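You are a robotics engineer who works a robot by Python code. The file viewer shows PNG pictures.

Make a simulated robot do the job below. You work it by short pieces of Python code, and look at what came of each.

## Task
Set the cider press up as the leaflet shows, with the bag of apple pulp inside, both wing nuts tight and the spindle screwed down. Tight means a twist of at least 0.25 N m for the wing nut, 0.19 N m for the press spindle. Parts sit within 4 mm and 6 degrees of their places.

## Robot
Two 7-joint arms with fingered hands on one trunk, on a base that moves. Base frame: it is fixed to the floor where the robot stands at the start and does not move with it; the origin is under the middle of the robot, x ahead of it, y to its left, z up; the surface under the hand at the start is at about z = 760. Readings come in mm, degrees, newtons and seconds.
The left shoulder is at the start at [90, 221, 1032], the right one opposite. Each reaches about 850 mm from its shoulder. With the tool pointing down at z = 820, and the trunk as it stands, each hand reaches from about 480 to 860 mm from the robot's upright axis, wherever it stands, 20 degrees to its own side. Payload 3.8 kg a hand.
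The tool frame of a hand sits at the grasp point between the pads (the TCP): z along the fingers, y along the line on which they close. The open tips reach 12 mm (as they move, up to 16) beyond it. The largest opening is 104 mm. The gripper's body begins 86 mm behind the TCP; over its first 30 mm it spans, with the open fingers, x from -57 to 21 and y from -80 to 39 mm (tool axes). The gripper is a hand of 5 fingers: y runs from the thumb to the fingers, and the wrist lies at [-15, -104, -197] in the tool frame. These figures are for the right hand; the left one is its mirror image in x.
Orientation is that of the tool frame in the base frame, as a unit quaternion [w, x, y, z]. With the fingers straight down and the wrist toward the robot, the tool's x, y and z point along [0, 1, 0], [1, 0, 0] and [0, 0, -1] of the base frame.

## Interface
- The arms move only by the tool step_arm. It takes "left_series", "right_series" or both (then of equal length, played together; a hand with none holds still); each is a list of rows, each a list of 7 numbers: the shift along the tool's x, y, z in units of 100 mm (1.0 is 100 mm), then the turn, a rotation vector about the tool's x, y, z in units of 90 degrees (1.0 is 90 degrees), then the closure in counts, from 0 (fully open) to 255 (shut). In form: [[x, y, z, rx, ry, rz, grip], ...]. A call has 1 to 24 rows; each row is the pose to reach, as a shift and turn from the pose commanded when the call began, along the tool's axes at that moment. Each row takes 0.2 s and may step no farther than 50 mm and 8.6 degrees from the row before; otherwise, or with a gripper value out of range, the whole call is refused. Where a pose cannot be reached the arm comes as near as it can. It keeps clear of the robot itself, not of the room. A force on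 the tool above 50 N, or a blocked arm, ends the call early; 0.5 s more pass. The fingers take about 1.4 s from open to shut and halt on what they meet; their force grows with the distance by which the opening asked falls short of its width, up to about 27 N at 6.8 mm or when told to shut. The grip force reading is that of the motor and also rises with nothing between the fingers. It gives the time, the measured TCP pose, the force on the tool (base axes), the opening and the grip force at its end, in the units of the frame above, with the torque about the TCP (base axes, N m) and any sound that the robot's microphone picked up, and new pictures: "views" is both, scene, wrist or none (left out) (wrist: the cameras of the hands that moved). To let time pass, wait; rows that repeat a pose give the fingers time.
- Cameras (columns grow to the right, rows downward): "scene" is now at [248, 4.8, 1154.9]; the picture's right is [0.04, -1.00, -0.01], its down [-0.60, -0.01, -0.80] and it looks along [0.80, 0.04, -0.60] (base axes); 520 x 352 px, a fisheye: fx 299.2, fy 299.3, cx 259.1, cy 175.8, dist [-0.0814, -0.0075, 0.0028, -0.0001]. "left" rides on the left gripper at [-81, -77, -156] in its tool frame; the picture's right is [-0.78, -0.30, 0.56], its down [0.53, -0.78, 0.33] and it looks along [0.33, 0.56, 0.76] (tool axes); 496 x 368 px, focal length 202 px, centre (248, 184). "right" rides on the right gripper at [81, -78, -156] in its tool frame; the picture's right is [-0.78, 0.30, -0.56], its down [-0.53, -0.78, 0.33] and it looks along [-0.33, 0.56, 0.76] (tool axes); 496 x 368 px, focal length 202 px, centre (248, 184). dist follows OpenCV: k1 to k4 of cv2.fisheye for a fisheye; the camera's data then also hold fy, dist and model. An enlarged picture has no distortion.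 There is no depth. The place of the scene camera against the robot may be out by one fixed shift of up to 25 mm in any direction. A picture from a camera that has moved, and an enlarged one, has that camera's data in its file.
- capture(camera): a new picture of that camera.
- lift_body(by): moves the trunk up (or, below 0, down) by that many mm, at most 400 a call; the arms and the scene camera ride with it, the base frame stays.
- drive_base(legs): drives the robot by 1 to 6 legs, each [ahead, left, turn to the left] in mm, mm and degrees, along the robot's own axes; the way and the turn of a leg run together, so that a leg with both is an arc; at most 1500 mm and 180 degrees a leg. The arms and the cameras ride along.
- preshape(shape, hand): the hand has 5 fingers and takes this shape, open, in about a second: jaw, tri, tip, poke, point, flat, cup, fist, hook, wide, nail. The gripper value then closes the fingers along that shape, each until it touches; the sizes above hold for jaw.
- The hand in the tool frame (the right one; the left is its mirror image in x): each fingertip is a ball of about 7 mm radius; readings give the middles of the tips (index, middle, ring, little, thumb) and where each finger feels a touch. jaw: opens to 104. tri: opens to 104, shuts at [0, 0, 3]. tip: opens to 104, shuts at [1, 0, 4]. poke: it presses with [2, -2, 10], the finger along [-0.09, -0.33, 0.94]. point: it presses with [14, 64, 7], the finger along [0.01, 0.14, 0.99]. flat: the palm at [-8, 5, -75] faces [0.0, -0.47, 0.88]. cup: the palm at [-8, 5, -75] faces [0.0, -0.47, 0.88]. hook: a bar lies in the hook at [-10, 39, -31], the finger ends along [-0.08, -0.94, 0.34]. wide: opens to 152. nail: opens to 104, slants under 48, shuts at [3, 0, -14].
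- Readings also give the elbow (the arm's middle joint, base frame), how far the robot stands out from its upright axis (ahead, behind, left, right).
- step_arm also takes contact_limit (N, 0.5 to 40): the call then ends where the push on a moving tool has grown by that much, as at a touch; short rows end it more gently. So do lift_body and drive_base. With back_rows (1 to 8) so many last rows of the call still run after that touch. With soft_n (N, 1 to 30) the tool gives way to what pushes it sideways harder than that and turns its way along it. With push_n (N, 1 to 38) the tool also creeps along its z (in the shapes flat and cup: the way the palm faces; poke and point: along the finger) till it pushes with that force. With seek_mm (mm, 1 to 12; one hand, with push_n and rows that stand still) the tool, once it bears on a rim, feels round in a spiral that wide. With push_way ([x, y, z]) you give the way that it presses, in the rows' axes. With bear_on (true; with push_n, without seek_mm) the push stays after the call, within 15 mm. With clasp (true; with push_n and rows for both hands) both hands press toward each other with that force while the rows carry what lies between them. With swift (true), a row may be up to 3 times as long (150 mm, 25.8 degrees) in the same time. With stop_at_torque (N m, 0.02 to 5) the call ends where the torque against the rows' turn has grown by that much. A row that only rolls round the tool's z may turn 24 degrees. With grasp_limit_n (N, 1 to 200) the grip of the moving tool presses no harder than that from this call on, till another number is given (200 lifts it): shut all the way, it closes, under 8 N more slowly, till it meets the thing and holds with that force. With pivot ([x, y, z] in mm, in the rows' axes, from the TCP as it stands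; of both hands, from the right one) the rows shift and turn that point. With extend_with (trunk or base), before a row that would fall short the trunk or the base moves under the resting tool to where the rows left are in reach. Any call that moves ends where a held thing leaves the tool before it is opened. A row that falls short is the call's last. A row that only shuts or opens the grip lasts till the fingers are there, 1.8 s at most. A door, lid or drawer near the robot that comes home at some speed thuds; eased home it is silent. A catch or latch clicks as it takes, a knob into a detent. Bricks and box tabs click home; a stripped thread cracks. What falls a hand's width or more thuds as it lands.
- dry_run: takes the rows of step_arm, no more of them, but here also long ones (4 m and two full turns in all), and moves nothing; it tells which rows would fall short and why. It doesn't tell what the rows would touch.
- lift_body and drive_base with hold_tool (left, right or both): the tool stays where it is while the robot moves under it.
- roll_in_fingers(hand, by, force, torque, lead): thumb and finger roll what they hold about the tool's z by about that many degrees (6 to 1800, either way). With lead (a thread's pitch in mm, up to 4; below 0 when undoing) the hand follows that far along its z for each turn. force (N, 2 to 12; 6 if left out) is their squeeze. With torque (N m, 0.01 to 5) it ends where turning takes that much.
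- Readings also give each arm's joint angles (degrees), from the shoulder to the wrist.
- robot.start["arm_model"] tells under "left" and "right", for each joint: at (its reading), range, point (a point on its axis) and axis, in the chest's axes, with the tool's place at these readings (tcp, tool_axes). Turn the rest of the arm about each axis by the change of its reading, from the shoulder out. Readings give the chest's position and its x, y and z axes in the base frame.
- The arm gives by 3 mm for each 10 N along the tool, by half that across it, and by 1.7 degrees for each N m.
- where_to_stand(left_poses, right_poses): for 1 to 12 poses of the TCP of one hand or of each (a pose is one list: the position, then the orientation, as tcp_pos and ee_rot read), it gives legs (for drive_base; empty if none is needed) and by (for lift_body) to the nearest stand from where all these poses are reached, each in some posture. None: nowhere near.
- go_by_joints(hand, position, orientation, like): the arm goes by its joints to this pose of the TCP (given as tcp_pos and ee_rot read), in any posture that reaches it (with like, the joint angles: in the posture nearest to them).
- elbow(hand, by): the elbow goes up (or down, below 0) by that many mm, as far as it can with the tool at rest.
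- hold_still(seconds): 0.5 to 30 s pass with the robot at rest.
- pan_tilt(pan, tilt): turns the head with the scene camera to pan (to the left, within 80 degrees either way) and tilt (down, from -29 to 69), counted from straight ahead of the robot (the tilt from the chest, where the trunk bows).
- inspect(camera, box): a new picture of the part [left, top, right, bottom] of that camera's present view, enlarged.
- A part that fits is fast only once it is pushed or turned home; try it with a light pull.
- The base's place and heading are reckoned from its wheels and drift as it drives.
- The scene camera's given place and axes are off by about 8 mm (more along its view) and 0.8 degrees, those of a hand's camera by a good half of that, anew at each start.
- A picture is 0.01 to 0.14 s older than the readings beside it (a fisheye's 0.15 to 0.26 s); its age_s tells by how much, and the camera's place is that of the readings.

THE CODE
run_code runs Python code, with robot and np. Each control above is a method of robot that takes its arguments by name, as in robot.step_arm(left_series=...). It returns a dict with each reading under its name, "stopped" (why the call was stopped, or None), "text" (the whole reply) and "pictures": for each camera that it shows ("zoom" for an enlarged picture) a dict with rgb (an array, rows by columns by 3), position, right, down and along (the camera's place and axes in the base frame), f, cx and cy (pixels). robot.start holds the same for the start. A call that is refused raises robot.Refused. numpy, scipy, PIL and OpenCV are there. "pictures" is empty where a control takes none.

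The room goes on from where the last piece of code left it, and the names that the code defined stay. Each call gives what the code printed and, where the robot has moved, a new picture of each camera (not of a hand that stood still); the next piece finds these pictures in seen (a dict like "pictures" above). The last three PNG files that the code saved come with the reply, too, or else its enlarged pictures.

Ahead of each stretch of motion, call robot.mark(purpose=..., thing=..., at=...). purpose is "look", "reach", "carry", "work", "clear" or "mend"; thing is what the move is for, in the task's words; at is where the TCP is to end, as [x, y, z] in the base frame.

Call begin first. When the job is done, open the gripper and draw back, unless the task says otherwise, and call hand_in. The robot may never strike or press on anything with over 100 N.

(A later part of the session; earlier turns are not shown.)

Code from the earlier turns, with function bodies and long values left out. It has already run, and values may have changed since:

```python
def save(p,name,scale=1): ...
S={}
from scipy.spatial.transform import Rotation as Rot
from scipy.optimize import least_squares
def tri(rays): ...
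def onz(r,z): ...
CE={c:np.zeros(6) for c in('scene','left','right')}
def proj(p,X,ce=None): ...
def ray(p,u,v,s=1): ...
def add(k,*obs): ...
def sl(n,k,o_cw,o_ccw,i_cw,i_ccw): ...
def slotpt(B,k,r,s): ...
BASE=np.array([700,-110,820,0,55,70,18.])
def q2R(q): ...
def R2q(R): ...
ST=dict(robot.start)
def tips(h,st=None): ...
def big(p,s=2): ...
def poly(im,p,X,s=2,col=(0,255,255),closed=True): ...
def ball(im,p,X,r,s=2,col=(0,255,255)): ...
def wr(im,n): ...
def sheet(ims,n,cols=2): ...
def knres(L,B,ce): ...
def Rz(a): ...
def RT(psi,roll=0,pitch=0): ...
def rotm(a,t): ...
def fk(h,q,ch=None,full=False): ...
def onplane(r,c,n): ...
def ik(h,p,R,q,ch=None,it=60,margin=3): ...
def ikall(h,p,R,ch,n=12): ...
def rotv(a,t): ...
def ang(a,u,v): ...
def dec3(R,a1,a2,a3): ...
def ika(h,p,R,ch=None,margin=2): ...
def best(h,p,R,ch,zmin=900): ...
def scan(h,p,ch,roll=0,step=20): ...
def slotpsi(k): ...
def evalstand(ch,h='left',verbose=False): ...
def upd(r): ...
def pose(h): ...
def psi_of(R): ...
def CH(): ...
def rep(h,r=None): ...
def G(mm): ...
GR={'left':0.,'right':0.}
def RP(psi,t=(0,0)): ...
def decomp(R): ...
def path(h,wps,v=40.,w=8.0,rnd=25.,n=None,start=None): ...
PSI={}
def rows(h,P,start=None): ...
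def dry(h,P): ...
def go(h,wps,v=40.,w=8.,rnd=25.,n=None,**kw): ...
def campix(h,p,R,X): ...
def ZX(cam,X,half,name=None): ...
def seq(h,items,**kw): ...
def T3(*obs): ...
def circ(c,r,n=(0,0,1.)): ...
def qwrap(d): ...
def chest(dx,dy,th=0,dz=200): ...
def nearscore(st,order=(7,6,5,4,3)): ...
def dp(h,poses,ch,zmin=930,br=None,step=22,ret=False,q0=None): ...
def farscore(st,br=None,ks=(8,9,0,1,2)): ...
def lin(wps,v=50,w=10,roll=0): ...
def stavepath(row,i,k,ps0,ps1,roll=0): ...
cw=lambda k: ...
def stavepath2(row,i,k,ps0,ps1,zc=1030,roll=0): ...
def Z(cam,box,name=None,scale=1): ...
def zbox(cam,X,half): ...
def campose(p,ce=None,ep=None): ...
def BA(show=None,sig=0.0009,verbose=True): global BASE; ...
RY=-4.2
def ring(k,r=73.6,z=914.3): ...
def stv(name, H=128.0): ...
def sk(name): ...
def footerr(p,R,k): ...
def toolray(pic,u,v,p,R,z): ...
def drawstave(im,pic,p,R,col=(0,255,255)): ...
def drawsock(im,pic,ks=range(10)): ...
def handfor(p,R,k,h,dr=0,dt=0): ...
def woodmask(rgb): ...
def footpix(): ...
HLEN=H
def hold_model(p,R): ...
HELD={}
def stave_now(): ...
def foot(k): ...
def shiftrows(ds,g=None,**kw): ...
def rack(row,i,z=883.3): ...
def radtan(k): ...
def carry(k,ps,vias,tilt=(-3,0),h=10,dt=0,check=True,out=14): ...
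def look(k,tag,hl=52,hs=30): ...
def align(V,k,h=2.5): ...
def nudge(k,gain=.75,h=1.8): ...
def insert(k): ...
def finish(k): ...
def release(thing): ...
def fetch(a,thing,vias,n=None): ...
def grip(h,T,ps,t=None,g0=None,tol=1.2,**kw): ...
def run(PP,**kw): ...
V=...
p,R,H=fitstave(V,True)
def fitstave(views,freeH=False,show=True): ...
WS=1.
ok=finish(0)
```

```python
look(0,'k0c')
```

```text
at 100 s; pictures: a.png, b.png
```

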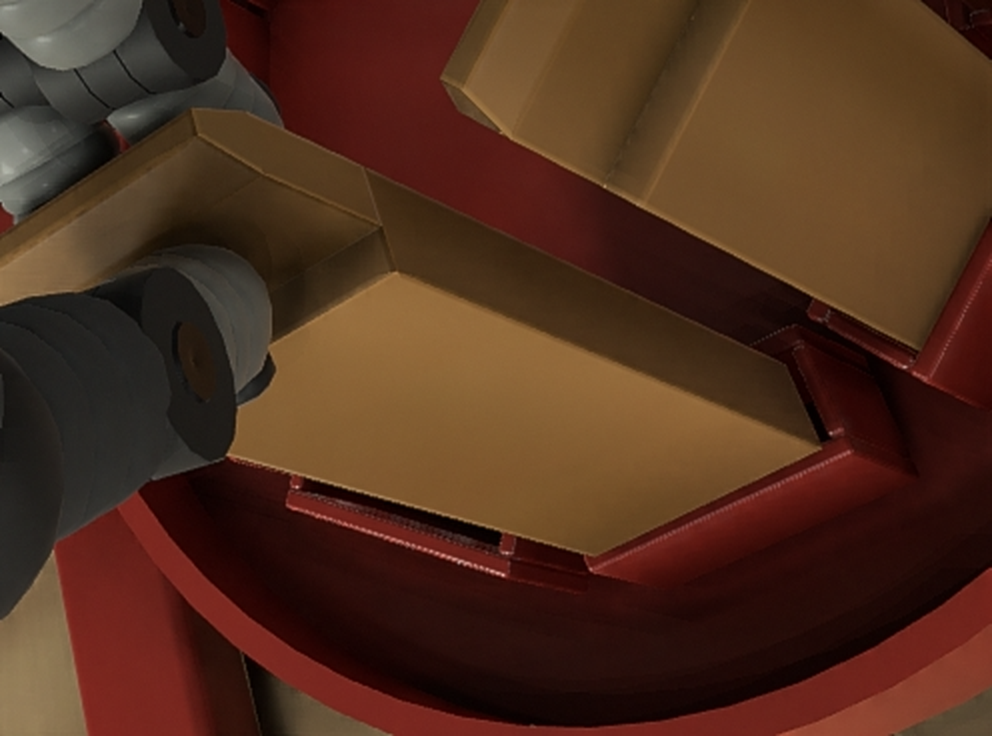

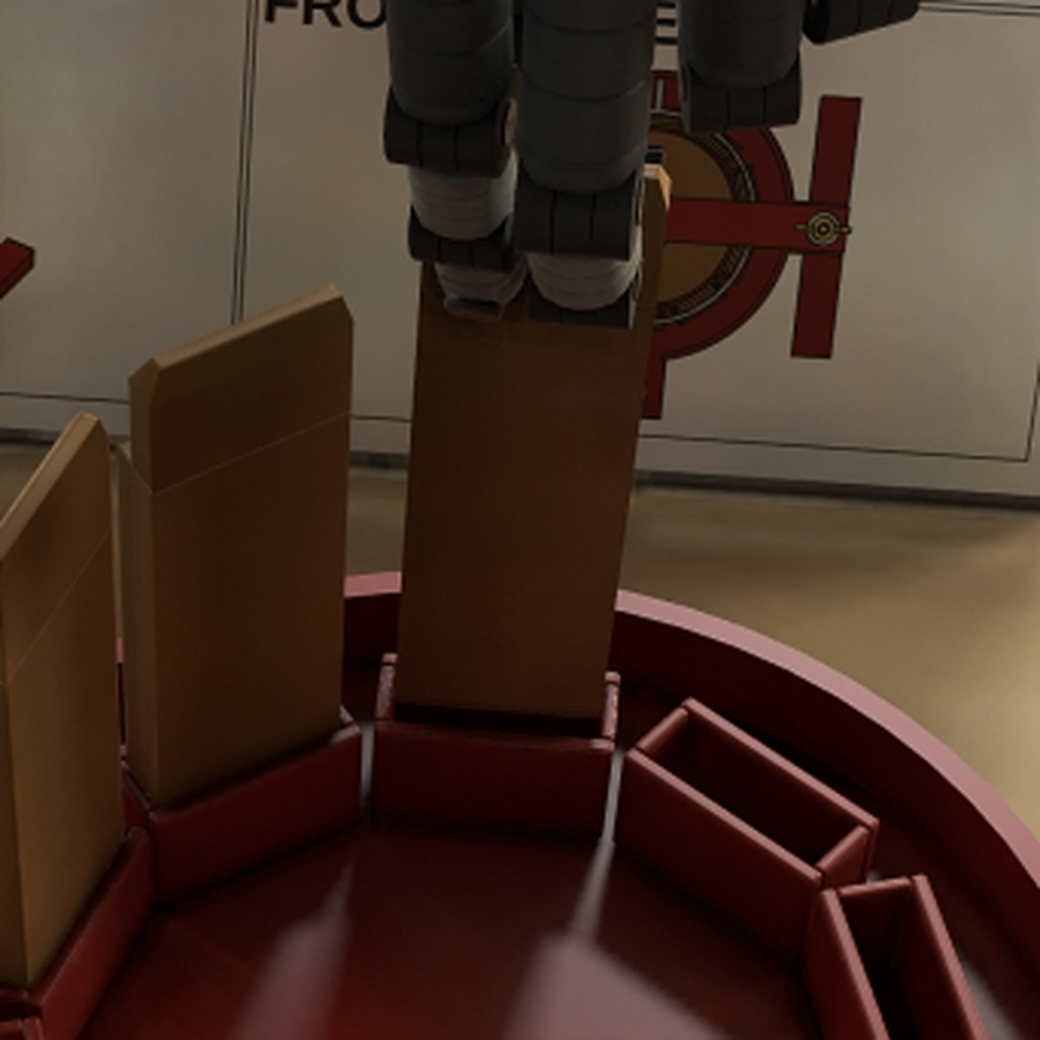

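```python
V=[(S['k0cl'],{'bo-':(822,447),'bi-':(785,365),'bo+':(595,557),'so-':(395,271),'si-':(364,167),'ti-':(191,110)},{'0i+':(794,323),'0o+':(853,443),'0o-':(589,572),'1i-':(807,312),'1o-':(927,380),'9o-':(287,504),'9o+':(508,576)}),
(S['k0cs'],{'bi-':(397,702),'bi+':(602,718)},{'0o-':(621,675),'0o+':(383,654),'0i+':(375,724),'0i-':(615,743),'9o+':(688,699),'9o-':(880,824),'9i+':(627,754),'9i-':(819,881),'1i-':(362,730)})]
p,R,H=fitstave(V);footerr(p,R,0)
p,R,H=fitstave(V,True);footerr(p,R,0)
rad,tan=radtan(0);c=BASE[:3]+rad*76.07
for pic,a_,b_ in V:
    for k_,uv in {**a_,**b_}.items():
        if k_[0] in 'b0':
            X=onz(ray(pic,*uv,2),BASE[2])-c;print(pic['cam'],k_,'rad %.2f tan %.2f'%(X@rad,X@tan))
```

```text
stave in tool: off [ 0.22 -3.9   2.4 ] rot [ 6.32 -5.46  1.17] H 122.9 rms 0.90 max 2.8
foot radial 2.17 tang -0.26 height 2.3 rot [ 1.18 -0.4  -0.68]
stave in tool: off [ 0.15 -3.98  2.21] rot [ 6.27 -5.41  1.18] H 123.1 rms 0.90 max 2.8
foot radial 2.17 tang -0.27 height 2.5 rot [ 1.13 -0.35 -0.67]
left bo- rad 6.49 tan 17.17
left bi- rad -5.35 tan 17.07
left bo+ rad 7.15 tan -19.23
left 0i+ rad -9.96 tan 20.63
left 0o+ rad 7.67 tan 21.22
left 0o- rad 8.66 tan -20.86
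scene1 bi- rad -2.21 tan 17.27
scene1 bi+ rad -1.93 tan -18.55
scene1 0o- rad 8.30 tan -21.24
scene1 0o+ rad 8.60 tan 20.75
scene1 0i+ rad -7.65 tan 20.62
scene1 0i- rad -7.35 tan -21.14
at 100 s; pictures: none, as the robot has not moved
```

```python
r=shiftrows([[0,0,2.5]]*4);look(0,'k0d')
```

```text
left t 101.0 p [ 827.9 -166.3  939.5] psi 179.7 tilt [-5.18  5.04] F [-0.1, 0.1, -0.5] T [0.02, -0.02, 0.0] open 4.1 gf 9.9 q [76.3, 22.4, -77.7, 38.6, 106.2, -112.2, -139.7] stop: None
    left_mean force: [-0.24, -0.35, -0.76] | left_touch: [[-8.0, 0.0, 3.5], [7.5, 1.5, 2.5], -, -, [-1.0, -5.5, 3.2]] | right_mean force: [-0.24, 0.19, -0.52] | left joints allow a turn about the tool's z of: [40.0, -290.0] | stops so far: 1
at 101 s; pictures: scene, a.png, b.png
```

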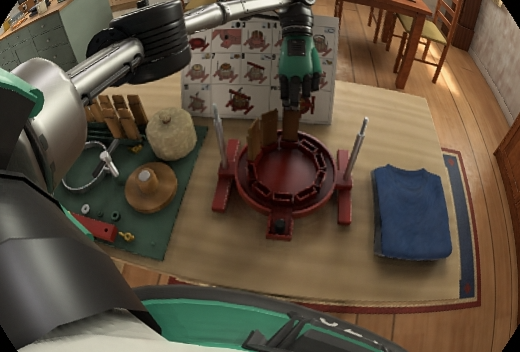

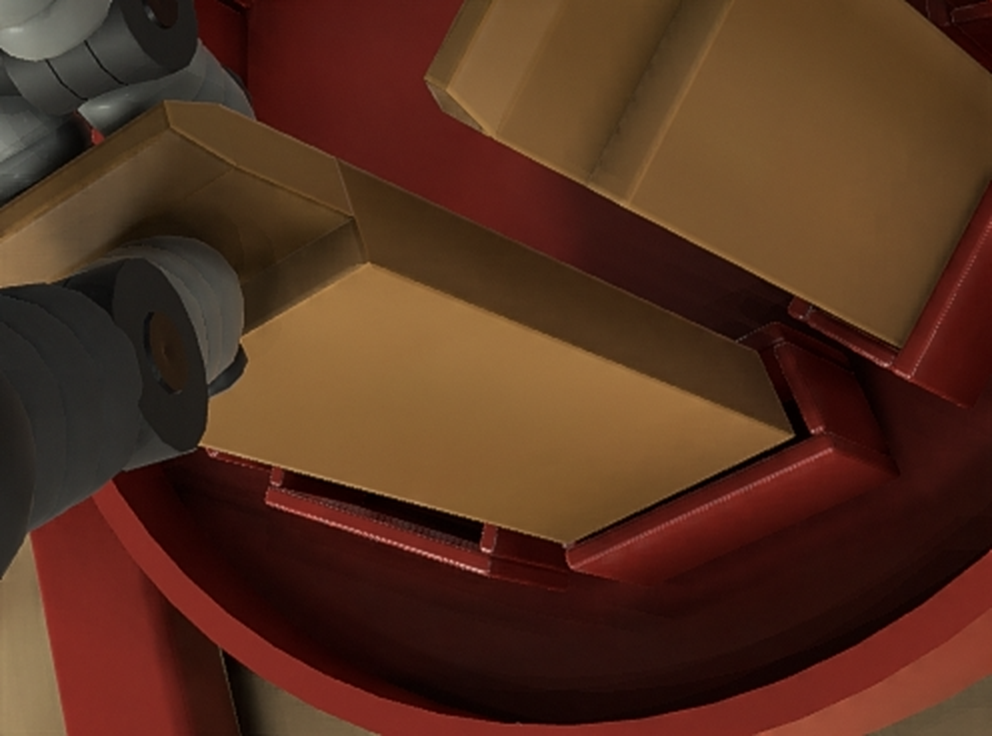

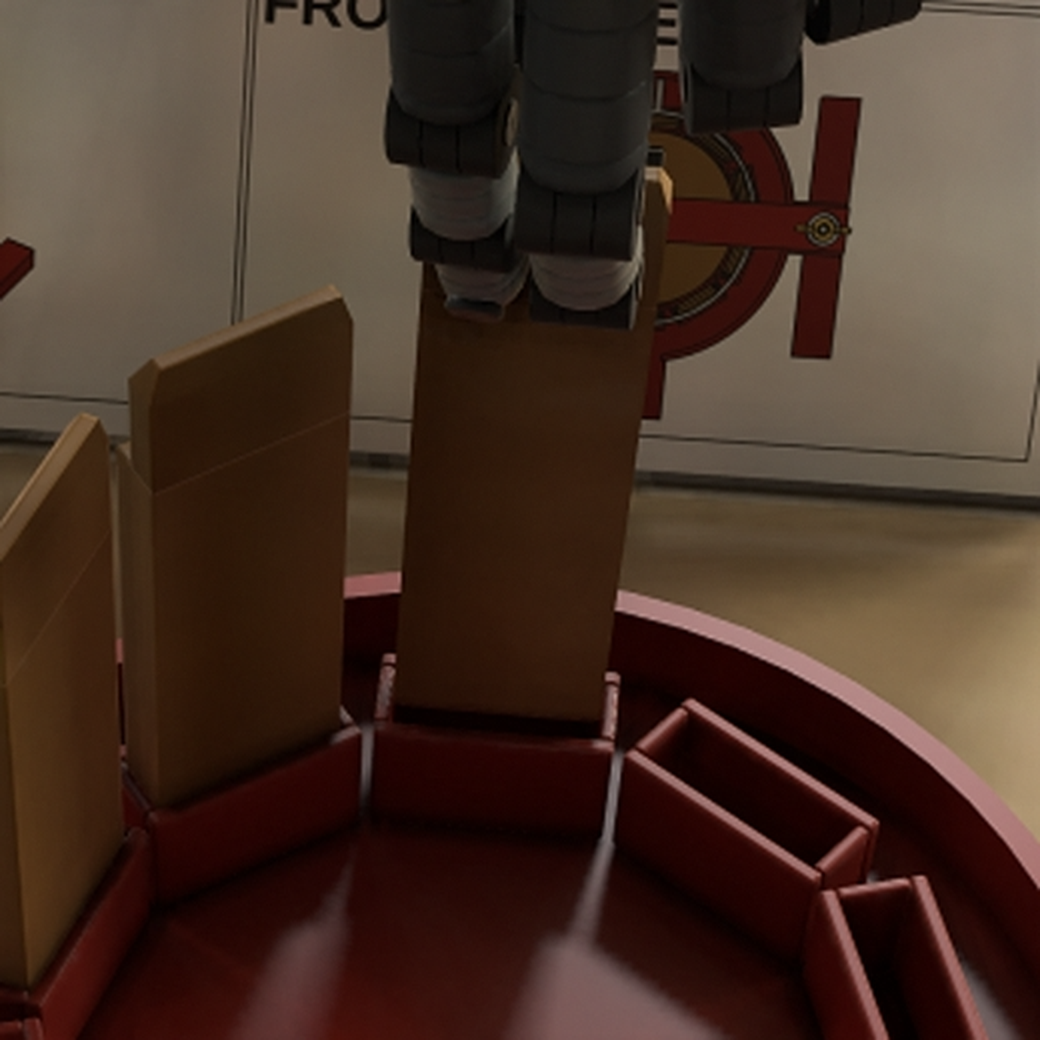

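```python
V=[(S['k0dl'],{'bo-':(795,436),'bi-':(758,353),'bo+':(568,545),'so-':(368,262),'si-':(336,157),'ti-':(163,100)},{'0i+':(775,321),'0o+':(834,441),'0o-':(569,571),'1i-':(788,311),'1o-':(907,378),'9o-':(265,502),'9o+':(488,575)}),
(S['k0ds'],{'bi-':(397,704),'bi+':(602,721)},{'0o-':(621,675),'0o+':(383,654),'0i+':(375,724),'0i-':(615,743),'9o+':(688,699),'9o-':(880,824),'9i+':(627,754),'9i-':(819,881),'1i-':(362,730)})]
p,R,H=fitstave(V);footerr(p,R,0);hold_model(p,R)
ok=insert(0);S['k0m']=ZX('left',ring(0,z=840),45,'a.png')
```

```text
stave in tool: off [ 0.7  -4.26  1.94] rot [ 6.21 -5.62  1.43] H 122.9 rms 0.88 max 2.7
foot radial 0.80 tang -0.37 height 3.2 rot [ 1.08 -0.54 -0.41]
left t 102.4 p [ 829.8 -165.3  939.7] psi 179.7 tilt [-5.18  5.04] F [0.0, -0.7, -0.8] T [0.01, 0.01, -0.05] open 2.2 gf 10.0 q [76.2, 22.4, -77.5, 38.4, 106.0, -112.3, -139.8] stop: stopped in row 4 (left hand): the force on the tool changed by as much as was asked; the commanded pose now lies on the row's line, as far along as the tool got
    left_touch: [[-7.9, 1.2, 3.6], [9.1, 1.6, 3.0], -, -, [-0.7, -6.5, 3.5]] | left joints allow a turn about the tool's z of: [40.0, -290.0] | stops so far: 1 | stopped in row 4 (left hand): the force on the tool changed by as much as was asked; the commanded pose now lies on the row's line, as far along as the tool got
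foot [2.66 0.69 3.35]
at 102 s; pictures: scene, a.png
```

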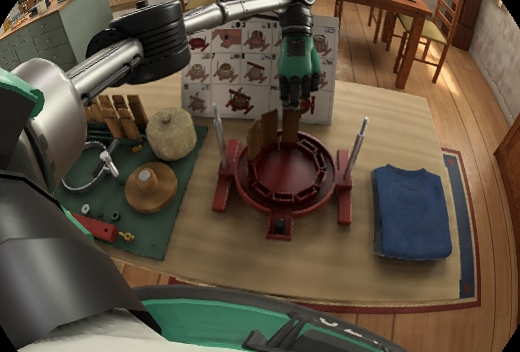

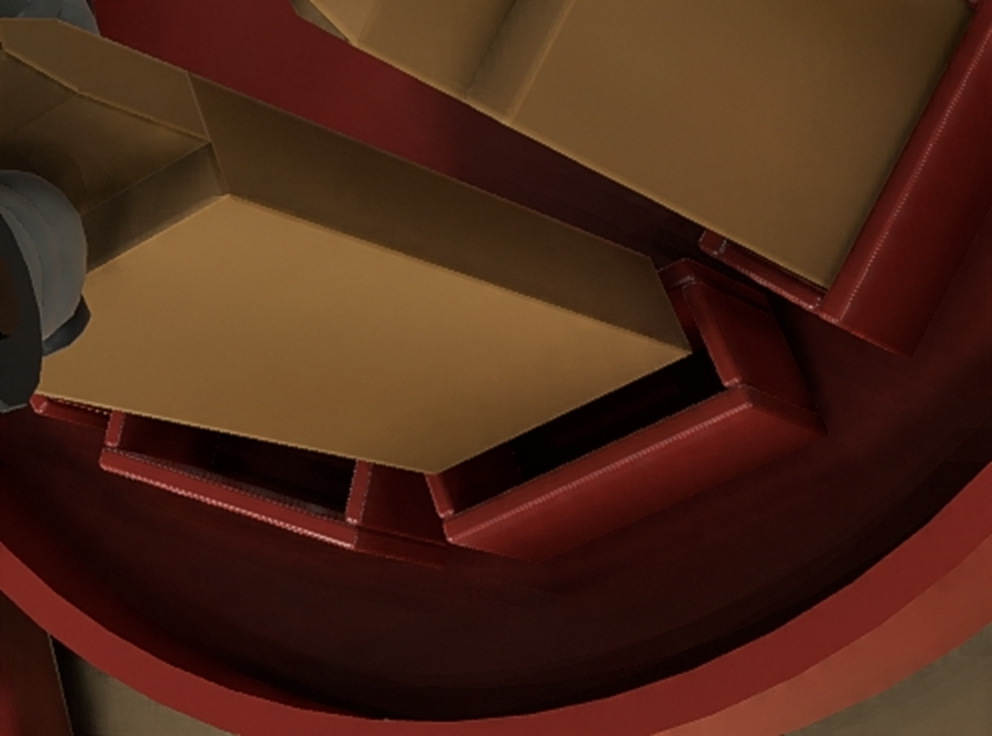

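```python
robot.mark(purpose='mend',thing='stave 3',at=[float(x) for x in ring(0)])
p0,_=pose('left');ps,t=decomp(pose('left')[1]);ps=PSI['left']
r=seq('left',[(p0+[0,0,5],ps,(t[0]+1,t[1]),255),(p0+[0,0,9],ps,(t[0]+2.5,t[1]),255)]+[(p0+[0,0,9],ps,(t[0]+2.5,t[1]),255)]*3);look(0,'k0e')
```

```text
left t 103.4 p [ 828.5 -167.5  948.2] psi 179.8 tilt [-2.58  5.19] F [0.1, -0.4, 0.3] T [0.01, -0.05, 0.0] open 2.2 gf 10.2 q [76.2, 26.1, -76.7, 46.2, 105.8, -110.3, -136.0] stop: None
    left_mean force: [-0.41, 0.26, -0.5] | left_touch: [[-7.8, 0.5, 4.0], [9.3, 0.9, 2.9], -, -, [-0.3, -6.7, 2.7]] | right_mean force: [0.37, -0.07, -0.31] | left joints allow a turn about the tool's z of: [40.0, -290.0] | stops so far: 1
at 103 s; pictures: scene, left, a.png, b.png
```

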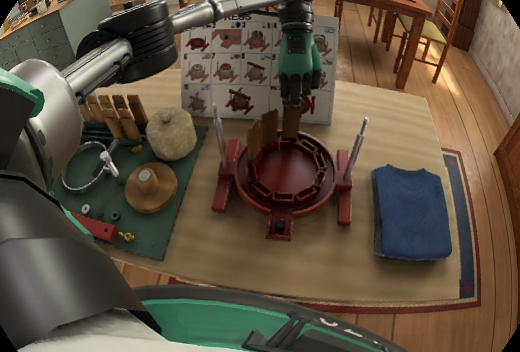

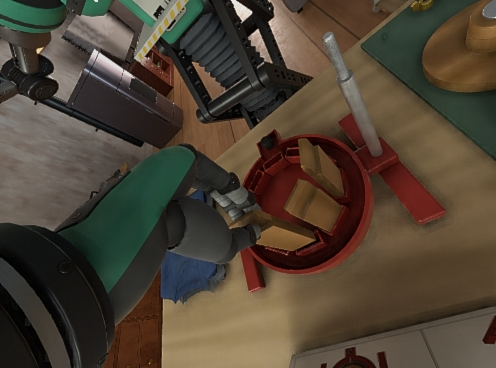

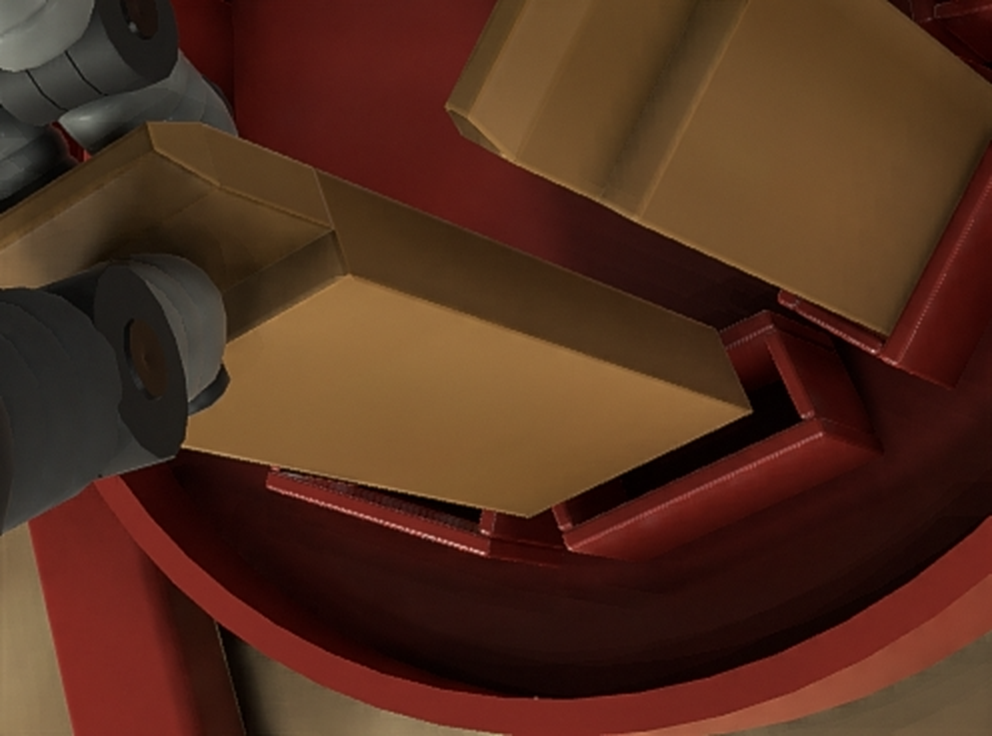

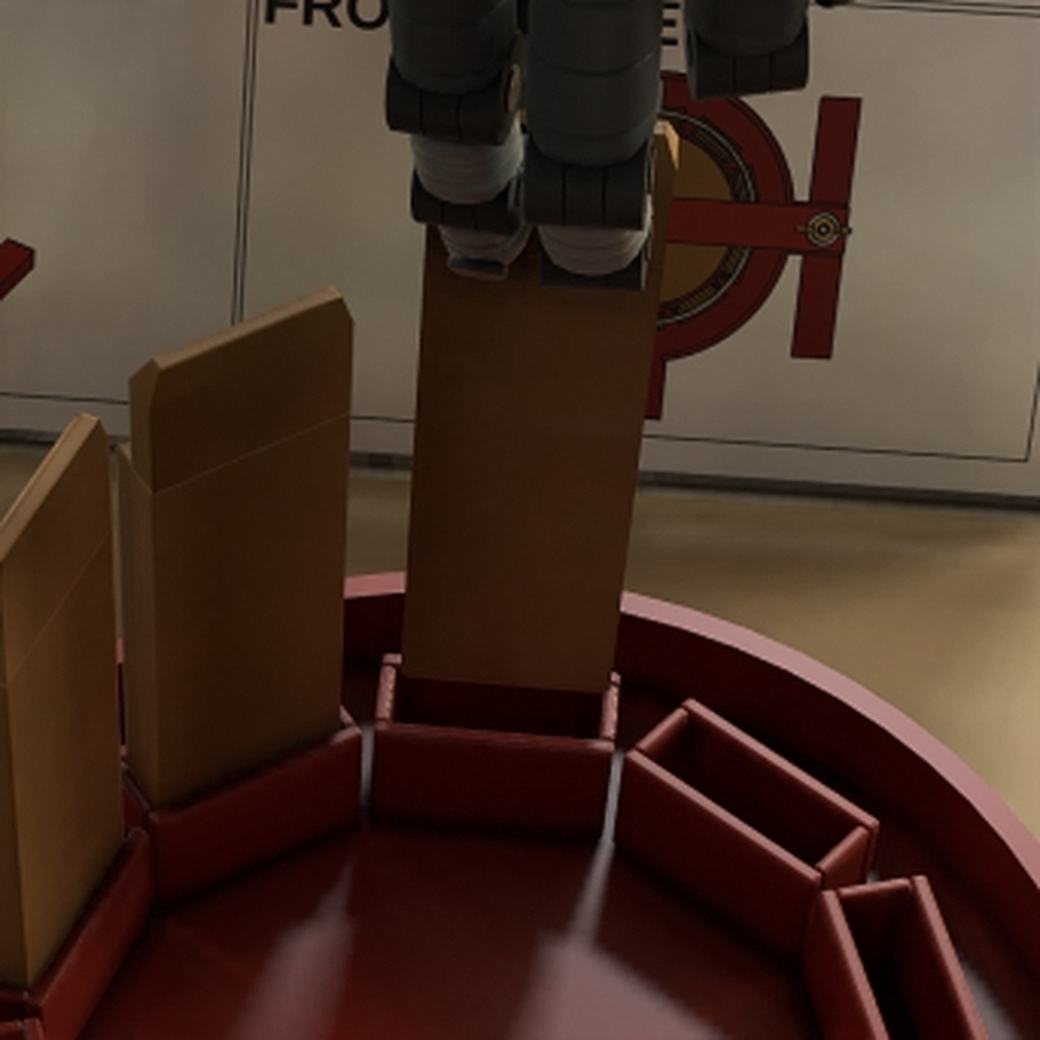

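```python
def creep(k,hend=4.2,step=2.0):
    for i in range(6):
        F,e=foot(k);lat=np.hypot(e[0],e[1])
        if e[2]<=hend+.6 and abs(e[0])<.45 and abs(e[1])<.55: return True
        dz=-np.clip(e[2]-hend,0.0,step);d=-F*[.9,.9,0]
        _,R=pose('left');r=upd(robot.step_arm(left_series=[[*map(float,R.T@x/100),0,0,0,255.] for x in(d*.6+[0,0,dz*.3],d+[0,0,dz*.65],d+[0,0,dz])],contact_limit=2.5))
        print(' cmd',d+[0,0,dz],'got',foot(k)[0]-F,'foot',foot(k)[1],'F',ST['left_force'],r['stopped'])
        if r['stopped']: return False
    return False
def insert(k):
    F,e=foot(k);d=-F*[.5,.5,0];h=e[2]
    r=shiftrows([d+[0,0,-z] for z in(1,2.2,3.6,5.5,9,13,17,21,h+22,h+25,h+28)],contact_limit=3);e=foot(k)[1];print('foot',e);return e[2]<-19.5
V=[(S['k0el'],{'bo-':(753,412),'bi-':(718,329),'bo+':(530,518),'so-':(349,274),'si-':(315,169),'ti-':(146,121)},{'0i+':(768,310),'0o+':(823,433),'0o-':(565,548),'1i-':(778,299),'1o-':(894,365),'9o-':(266,487),'9o+':(489,555)}),
(S['k0es'],{'bi-':(402,677),'bi+':(609,693)},{'0o-':(621,675),'0o+':(383,654),'0i+':(375,724),'0i-':(615,743),'9o+':(688,699),'9o-':(880,824),'9i+':(627,754),'9i-':(819,881),'1i-':(362,730)})]
p,R,H=fitstave(V);footerr(p,R,0);hold_model(p,R)
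robot.mark(purpose='carry',thing='stave 3',at=[float(x) for x in ring(0)])
ok=creep(0,step=2.5)
S['k0m']=ZX('left',ring(0,z=825),41,'a.png')
```

```text
stave in tool: off [-0.54 -4.08  2.25] rot [ 2.85 -5.35  1.81] H 122.9 rms 0.81 max 2.8
foot radial -0.14 tang -1.18 height 11.6 rot [ 0.35 -0.12 -0.02]
 cmd [ 0.16  1.06 -2.5 ] got [ 0.74  2.66 -2.81] foot [0.51 1.5  8.77] F [-0.4, 0.4, -0.2] None
 cmd [-0.51 -1.33 -2.5 ] got [-0.6 -1.1 -2.2] foot [-0.05  0.38  6.57] F [0.5, -0.3, -0.9] None
 cmd [ 0.03 -0.34 -2.37] got [-0.3  0.2 -2.4] foot [-0.36  0.57  4.17] F [0.1, -0.2, 0.6] None
 cmd [ 0.3  -0.52 -0.  ] got [ 1.  -1.6  0.4] foot [ 0.69 -0.99  4.57] F [-0.6, -0.6, -0.4] None
 cmd [-0.6   0.92 -0.37] got [-0.71  0.01 -1.  ] foot [-0.02 -1.01  3.57] F [0.7, -0.6, -0.7] None
 cmd [ 0.05  0.91 -0.  ] got [ 0.25 -0.87 -0.11] foot [ 0.26 -1.87  3.46] F [-0.7, -0.3, -0.4] None
at 109 s; pictures: scene, left, a.png
```

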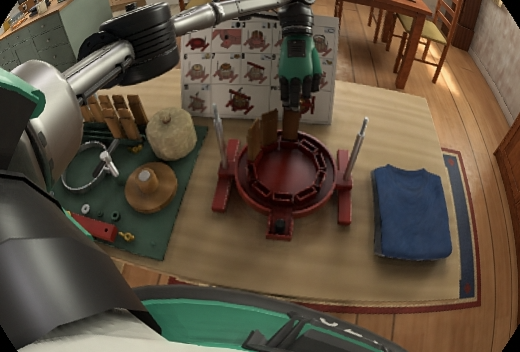

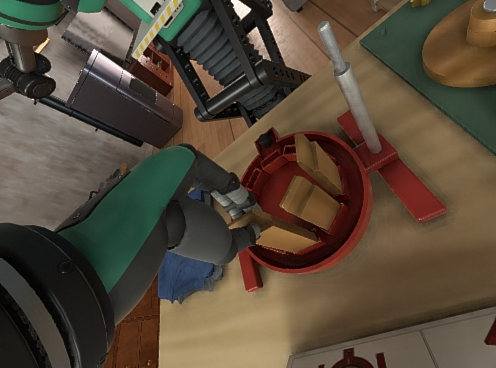

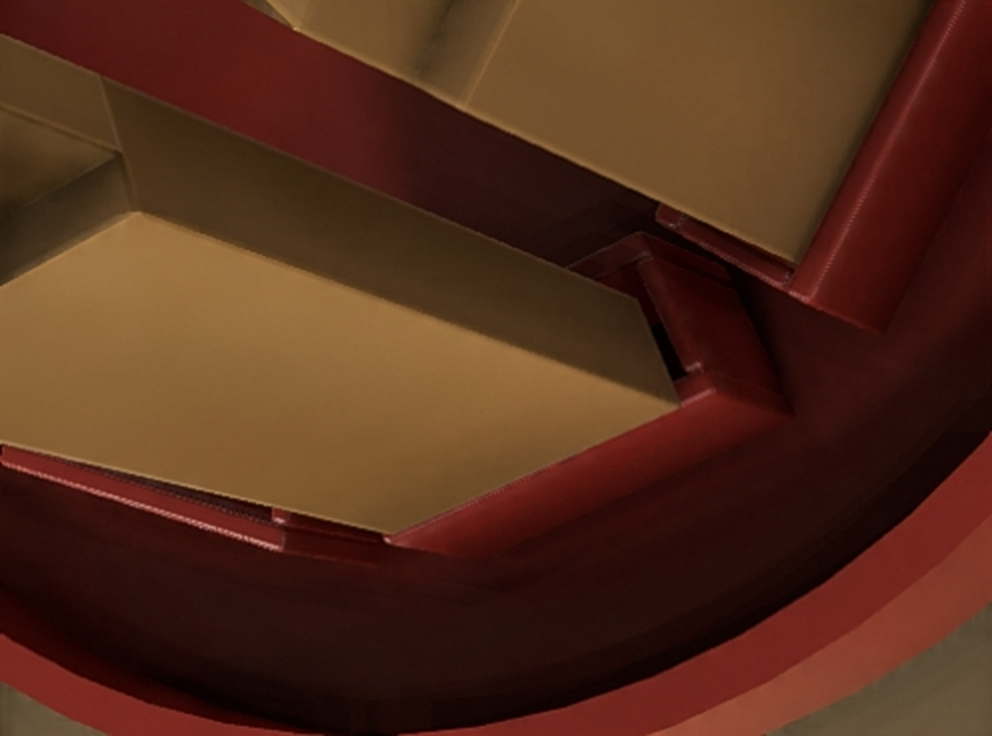

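```python
def corner_pose(k,dr,dt,dz,th,ph,side=1,yaw=0):
    """hand pose putting the stave's low inner corner at (dr,dt,dz) from the socket's inner inside corner. side=+1: cw corner"""
    rad,tan=radtan(k);c=BASE[:3]+rad*(76.07-6.7+dr)+tan*side*(-18.7+dt)+[0,0,2+dz]
    Rs=Rz(side*yaw)@RT(slotpsi(k))@Rot.from_euler('xy',[th,-side*ph],degrees=True).as_matrix()
    ps=c-Rs@stv('bi+' if side>0 else 'bi-',HLEN);Rh=Rs@HELD['R'].T;ph_=ps-Rh@HELD['p']
    a,t=decomp(Rh);a+=360*round((PSI['left']-a)/360);return (ph_,Rh,255.,a)
def corner_now(k,side=1):
    rad,tan=radtan(k);p,R=stave_now();c=p+R@stv('bi+' if side>0 else 'bi-',HLEN)-BASE[:3]
    return np.array([c@rad-69.37,side*(c@tan)+18.7,c[2]-2])
def land(k,side=1,th=13,ph=6,pre=True):
    A=corner_pose(k,4,3.5,4.5,th,ph,side,-.7);p0,R0_=pose('left');a,t=decomp(A[1])
    if pre: r=go('left',[(A[0],A[3],t)],v=12,w=4)
    print('corner',corner_now(k,side))
    r=run({'left':[corner_pose(k,4,3.5,z,th,ph,side,-.7) for z in(2.5,.5,-1.5,-3.5,-5.5,-7)]},contact_limit=2);c=corner_now(k,side);print('corner',c);return c
def seat(k,side=1,th=13,ph=6):
    c=corner_now(k,side);z=min(c[2],-1.5)
    L=[(0,.5,z,th,ph),(-4,-3,z,th,ph),(-4,-3,z-1.5,th*.75,ph*.75),(-3.5,-2.5,z-3.5,th*.5,ph*.5),(-2.5,-1.5,z-6.5,th*.25,ph*.25),(-1,-.5,z-11,0,0),(.3,.5,-17,0,0),(.7,.7,-21,0,0),(.7,.7,-24.5,0,0),(.7,.7,-27.5,0,0),(.7,.7,-30,0,0)]
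    r=run({'left':[corner_pose(k,*x,side,-.7 if i<5 else 0) for i,x in enumerate(L)]},contact_limit=4.5);c=corner_now(k,side);print('corner',c);return c[2]<-21
V=[(S['k0m'],{'bo-':(681,405),'bi-':(637,298),'bo+':(398,537),'so-':(137,211),'si-':(101,76)},{'0i+':(640,232),'0o+':(715,390),'0o-':(387,544),'1i-':(654,218),'1o-':(806,303),'9o+':(282,552)})]
p,R,H=fitstave(V);footerr(p,R,0);hold_model(p,R)
c=land(0)
S['k0m']=ZX('left',ring(0,z=825),41,'a.png');S['k0n']=ZX('scene',ring(0,z=850),25,'b.png')
```

```text
stave in tool: off [-0.81 -3.72  2.46] rot [ 4.84 -6.36  2.51] H 122.9 rms 0.97 max 2.4
foot radial 3.81 tang 0.32 height 3.4 rot [ 2.18 -1.15  0.62]
left t 110.3 p [ 808.3 -172.1  942.9] psi 179.0 tilt [8.2  0.82] F [-0.6, -0.4, -0.7] T [0.0, 0.0, 0.02] open 3.3 gf 10.2 q [74.7, 33.7, -77.7, 68.7, 99.7, -102.1, -123.0] stop: None
    left_touch: [[-8.6, 0.9, 4.0], [9.0, 1.8, 3.4], -, -, [-0.5, -5.4, 2.0]] | left joints allow a turn about the tool's z of: [60.0, -270.0] | stops so far: 1
corner [5.1  5.67 5.63]
left t 112.0 p [ 807.1 -175.5  932.8] psi 178.4 tilt [8.28 0.37] F [-0.5, -0.3, 0.8] T [0.01, 0.01, 0.0] open 3.4 gf 9.9 q [74.1, 32.6, -78.1, 67.4, 98.9, -101.8, -123.7] stop: stopped in row 6 (left hand): the force on the tool changed by as much as was asked; the commanded pose now lies on the row's line, as far along as the tool got
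    left_touch: [[-9.0, -0.4, 3.9], [8.7, 1.8, 3.5], -, -, [-1.1, -6.9, 3.6]] | left joints allow a turn about the tool's z of: [60.0, -220.0] | stops so far: 1 | stopped in row 6 (left hand): the force on the tool changed by as much as was asked; the commanded pose now lies on the row's line, as far along as the tool got
corner [ 4.12  2.87 -4.48]
at 112 s; pictures: scene, left, a.png, b.png
```

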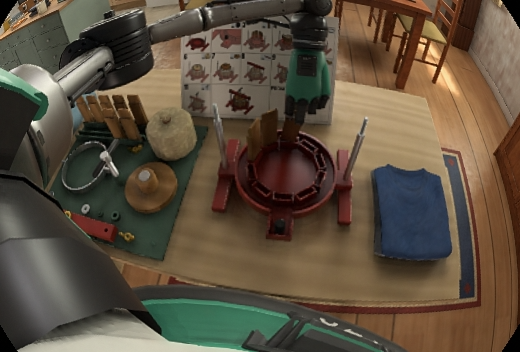

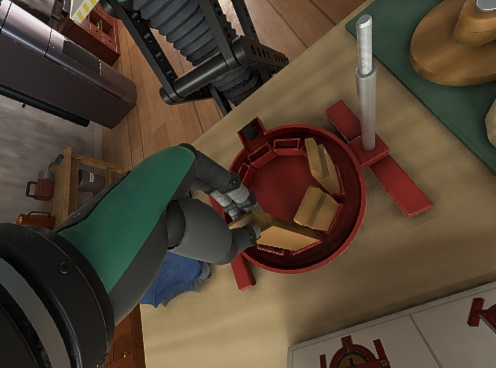

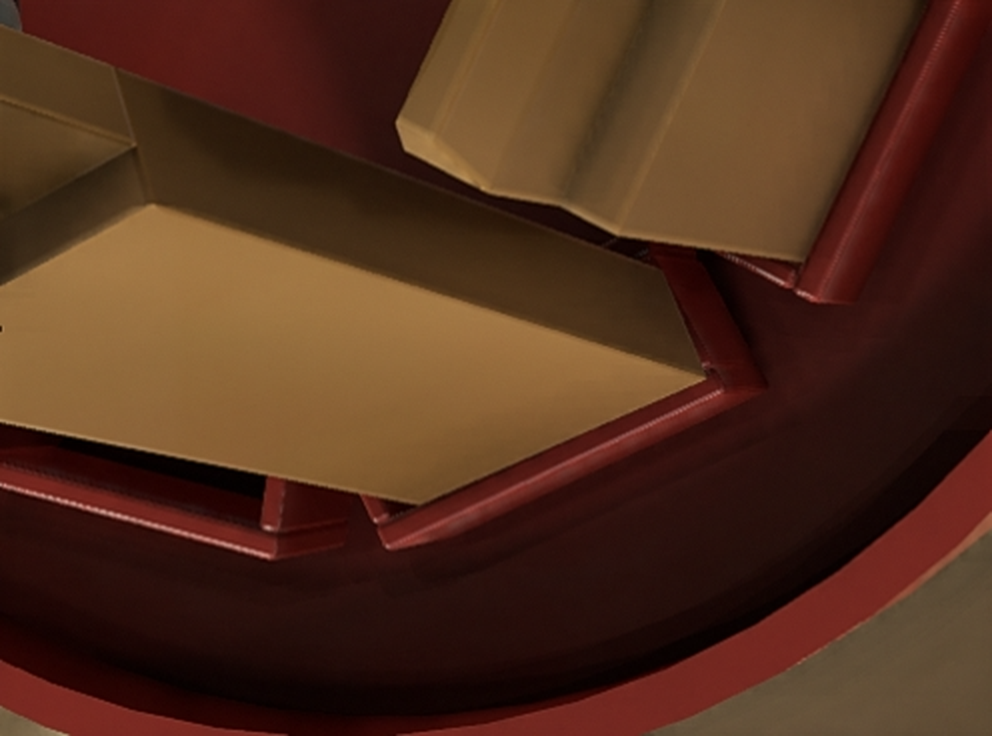

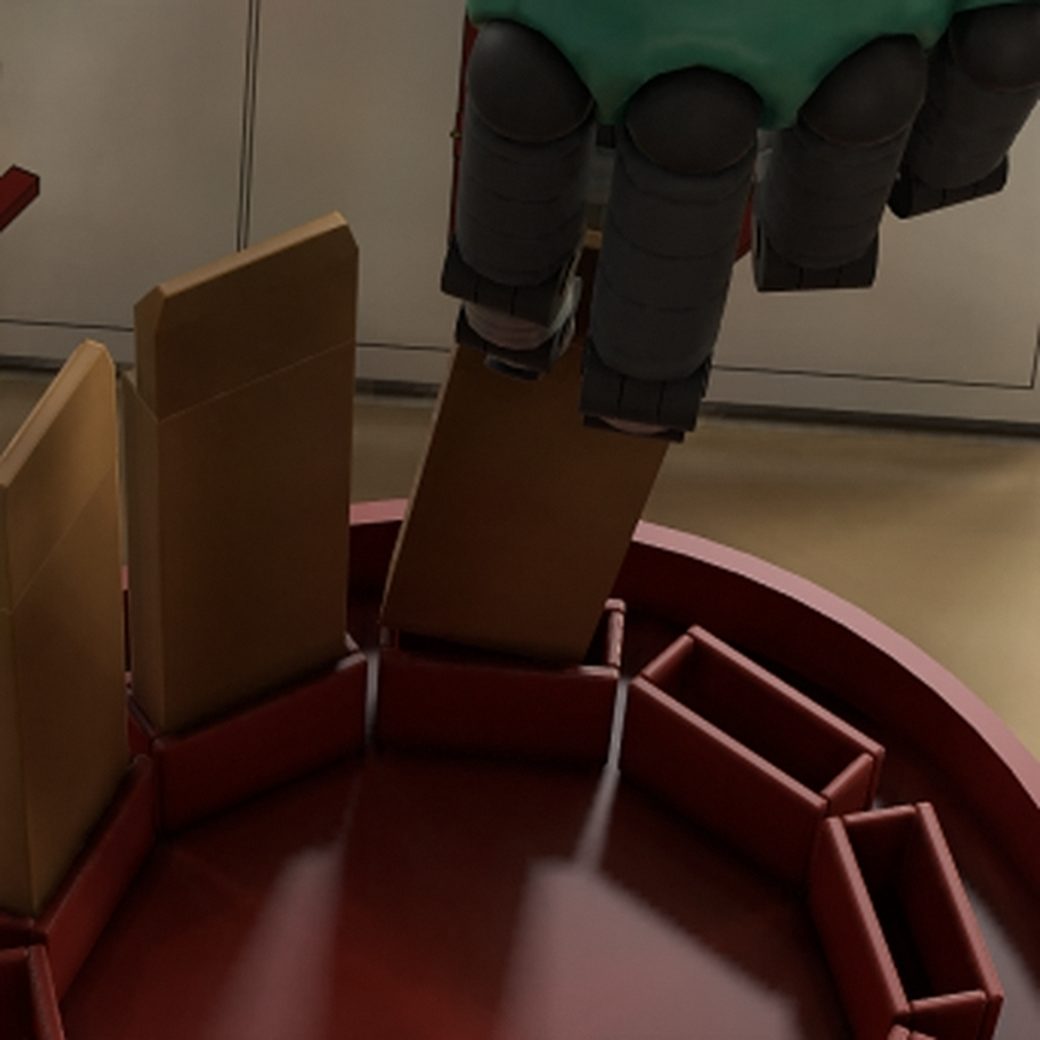

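```python
ok=seat(0);print(ok)
S['k0m']=ZX('left',ring(0,z=840),45,'a.png')
```

```text
left t 115.4 p [ 828.2 -164.6  913.8] psi -179.4 tilt [-4.66  6.22] F [0.6, 0.5, 0.9] T [-0.01, -0.02, -0.03] open 4.0 gf 10.4 q [73.2, 22.6, -75.3, 38.3, 103.8, -109.7, -141.1] stop: stopped in row 11 (left hand): the force on the tool changed by as much as was asked; the commanded pose now lies on the row's line, as far along as the tool got
    left_touch: [[-7.5, -0.4, 2.0], [8.8, 0.7, 3.1], -, -, [-1.6, -6.6, 2.7]] | left joints allow a turn about the tool's z of: [40.0, -290.0] | stops so far: 1 | stopped in row 11 (left hand): the force on the tool changed by as much as was asked; the commanded pose now lies on the row's line, as far along as the tool got
corner [ -0.29   2.6  -25.24]
True
at 115 s; pictures: scene, left, a.png
```

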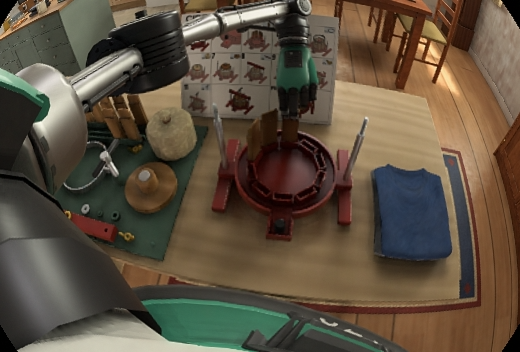

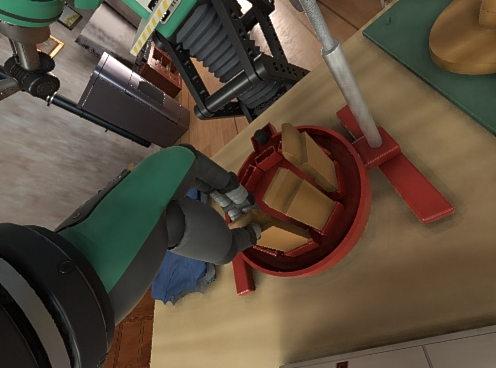

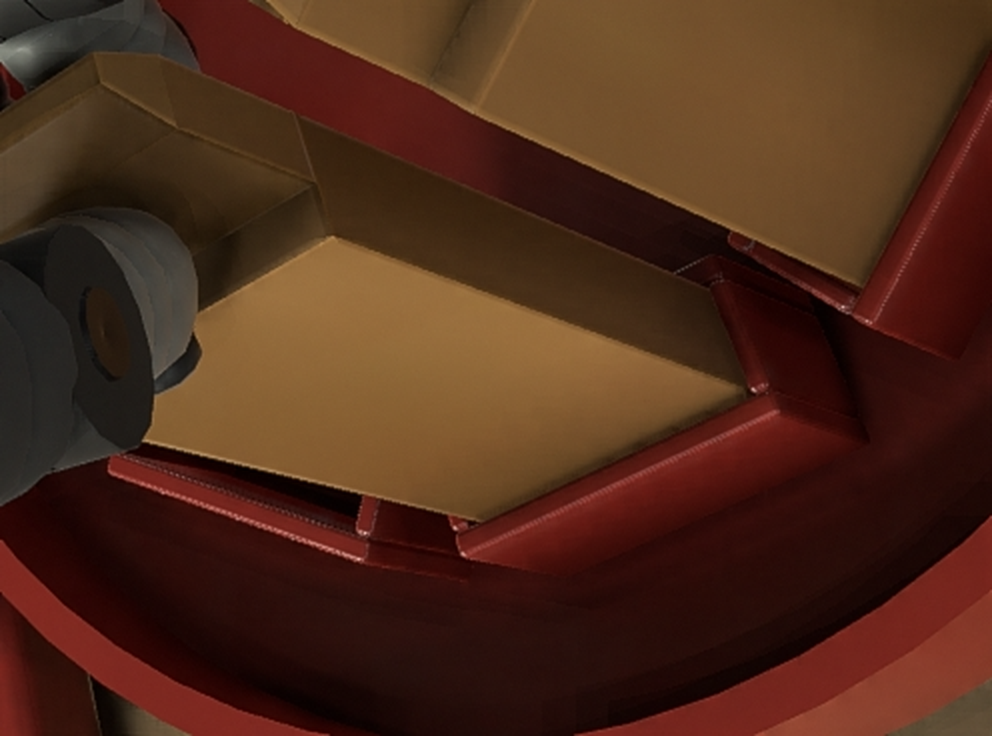

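```python
release('stave 3');p0,_=pose('left')
def coarse(wps):
    return [(np.array(w[0],float),RP(w[1],w[2] if len(w)>2 else(0,0)),GR['left'],w[1]) for w in wps]
def dense(wps,n=24):
    P=path('left',wps,v=40,rnd=15);idx=np.unique(np.round(np.linspace(0,len(P)-1,n)).astype(int));return [P[i] for i in idx]
a=rack(0,1);k=9;rad,tan=radtan(9)
hov=ring(9,z=946)-rad*21-tan*9
back=[(p0+[0,0,48],PSI['left']),(p0+[12,25,105],PSI['left']+16),(a+[0,-50,110],RY-10),(a,RY)]
fw=[(a+[0,0,42],RY),(a+[-20,-12,140],RY-6),([870,-110,1045],-170),(hov+[0,0,50],cw(9),(8,-4)),(hov,cw(9),(8,-4)),(ring(9),cw(9),(-4,2))]
P=dense(back,9)+[q for q in path('left',fw,v=40,rnd=15,start=(a,RP(RY)))]
PSI0=PSI['left'];PSI['left']=RY;Pf=path('left',fw,v=40,rnd=15,start=(a,RP(RY)));PSI['left']=PSI0
P=dense(back,8)+[Pf[int(round(i))] for i in np.linspace(1,len(Pf)-1,16)]
dry('left',P);print(np.array([np.r_[q[0],q[3]] for q in P]))
```

```text
left t 117.1 p [ 828.1 -164.8  913.3] psi -179.4 tilt [-4.66  6.22] F [-0.1, 0.5, 0.0] T [-0.03, 0.0, 0.05] open 26.6 gf 0.1 q [73.1, 22.6, -75.3, 38.2, 103.8, -109.6, -141.1] stop: None
    left_mean force: [0.02, 0.13, 0.53] | right_mean force: [0.14, -0.18, 0.02] | left joints allow a turn about the tool's z of: [40.0, -290.0] | stops so far: 1
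dry left 24 left hand would fall short: row 24 (row 24: joint 6, 7 at its end (1 is at the shoulder); short by 4.0 mm and 1.0 degrees; the last pose is in reach with the trunk moved by -150.0 mm; with extend_with the robot looks for a place from which the rows are in reach) | left fingertips at the last pose, as now bent (base frame): [[808.0, -189.0, 913.0], [796.0, -203.0, 914.0], [812.0, -232.0, 973.0], [807.0, -242.0, 980.0], [834.0, -221.0, 912.0]]
[[ 828.12 -164.75  938.66 -179.22]
 [ 841.16 -111.24 1016.47 -152.45]
 [ 843.44  -49.61 1012.51 -128.84]
 [ 846.48   32.56 1007.24  -97.37]
 [ 848.76   94.19 1003.28  -73.77]
 [ 851.81  176.37  998.01  -42.3 ]
 [ 854.09  237.98  993.92  -18.72]
 [ 854.53  299.76  883.3    -4.2 ]
 [ 850.07  297.08  946.95   -5.54]
 [ 835.82  285.82 1018.2   -10.91]
 [ 837.99  248.9  1025.42  -25.81]
 [ 841.47  209.94 1027.55  -41.46]
 [ 846.68  151.5  1030.73  -64.94]
 [ 850.15  112.54 1032.86  -80.59]
 [ 853.63   73.58 1034.98  -96.24]
 [ 857.1    34.62 1037.11 -111.9 ]
 [ 860.58   -4.34 1039.24 -127.55]
 [ 864.05  -43.3  1041.36 -143.2 ]
 [ 867.53  -82.26 1043.49 -158.85]
 [ 863.08 -118.56 1040.43 -174.43]
 [ 827.37 -163.27 1016.86 -197.51]
 [ 803.54 -193.05 1001.07 -212.88]
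 [ 798.01 -203.34  946.77 -217.9 ]
 [ 817.87 -208.55  914.3  -217.9 ]]
at 117 s; pictures: scene, left
```

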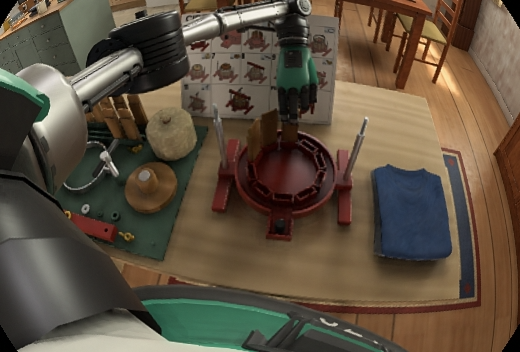

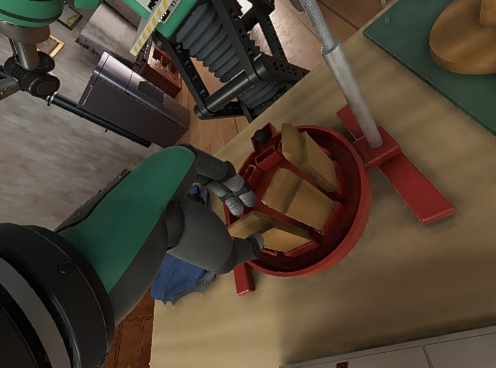

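```python
ch=CH()
def marg(p,R,br):
    q,el,mg=ika('left',np.array(p,float),R,ch,-6);ok=(q[:,5]*br>0)&(q[:,1]<100)&(el[:,2]>950)
    return round(mg[ok].max()) if ok.any() else -99
for k in(9,8):
    rad,tan=radtan(k)
    for br in(-1,1):
        print(k,br,[(roll,marg(ring(k),RP(cw(k),(-4,roll)),br),marg(ring(k,z=965),RP(cw(k),(-4,roll)),br),marg(ring(k,z=946)-rad*21-tan*9,RP(cw(k),(8,roll-6)),br)) for roll in(-20,-10,0,10,20,30,40)])
```

```text
9 -1 [(-20, -99, 3, 16), (-10, -99, 4, 20), (0, -99, 2, 20), (10, -99, 2, 16), (20, -99, -99, 9), (30, -99, -99, 3), (40, -99, -99, 6)]
9 1 [(-20, -99, 3, 16), (-10, -99, 4, 20), (0, -99, 5, 22), (10, -99, 3, 22), (20, -99, -99, 23), (30, -99, -99, 22), (40, -99, -99, 21)]
8 -1 [(-20, 7, 7, 21), (-10, -2, -1, 13), (0, 2, 2, 4), (10, 11, 9, 1), (20, 4, 4, 8), (30, -99, -99, 16), (40, -99, -99, 12)]
8 1 [(-20, 15, 14, 21), (-10, 15, 13, 22), (0, 14, 12, 23), (10, 11, 9, 22), (20, 4, 4, 21), (30, -99, -99, 17), (40, -99, -99, 12)]
at 117 s; pictures: none, as the robot has not moved
```

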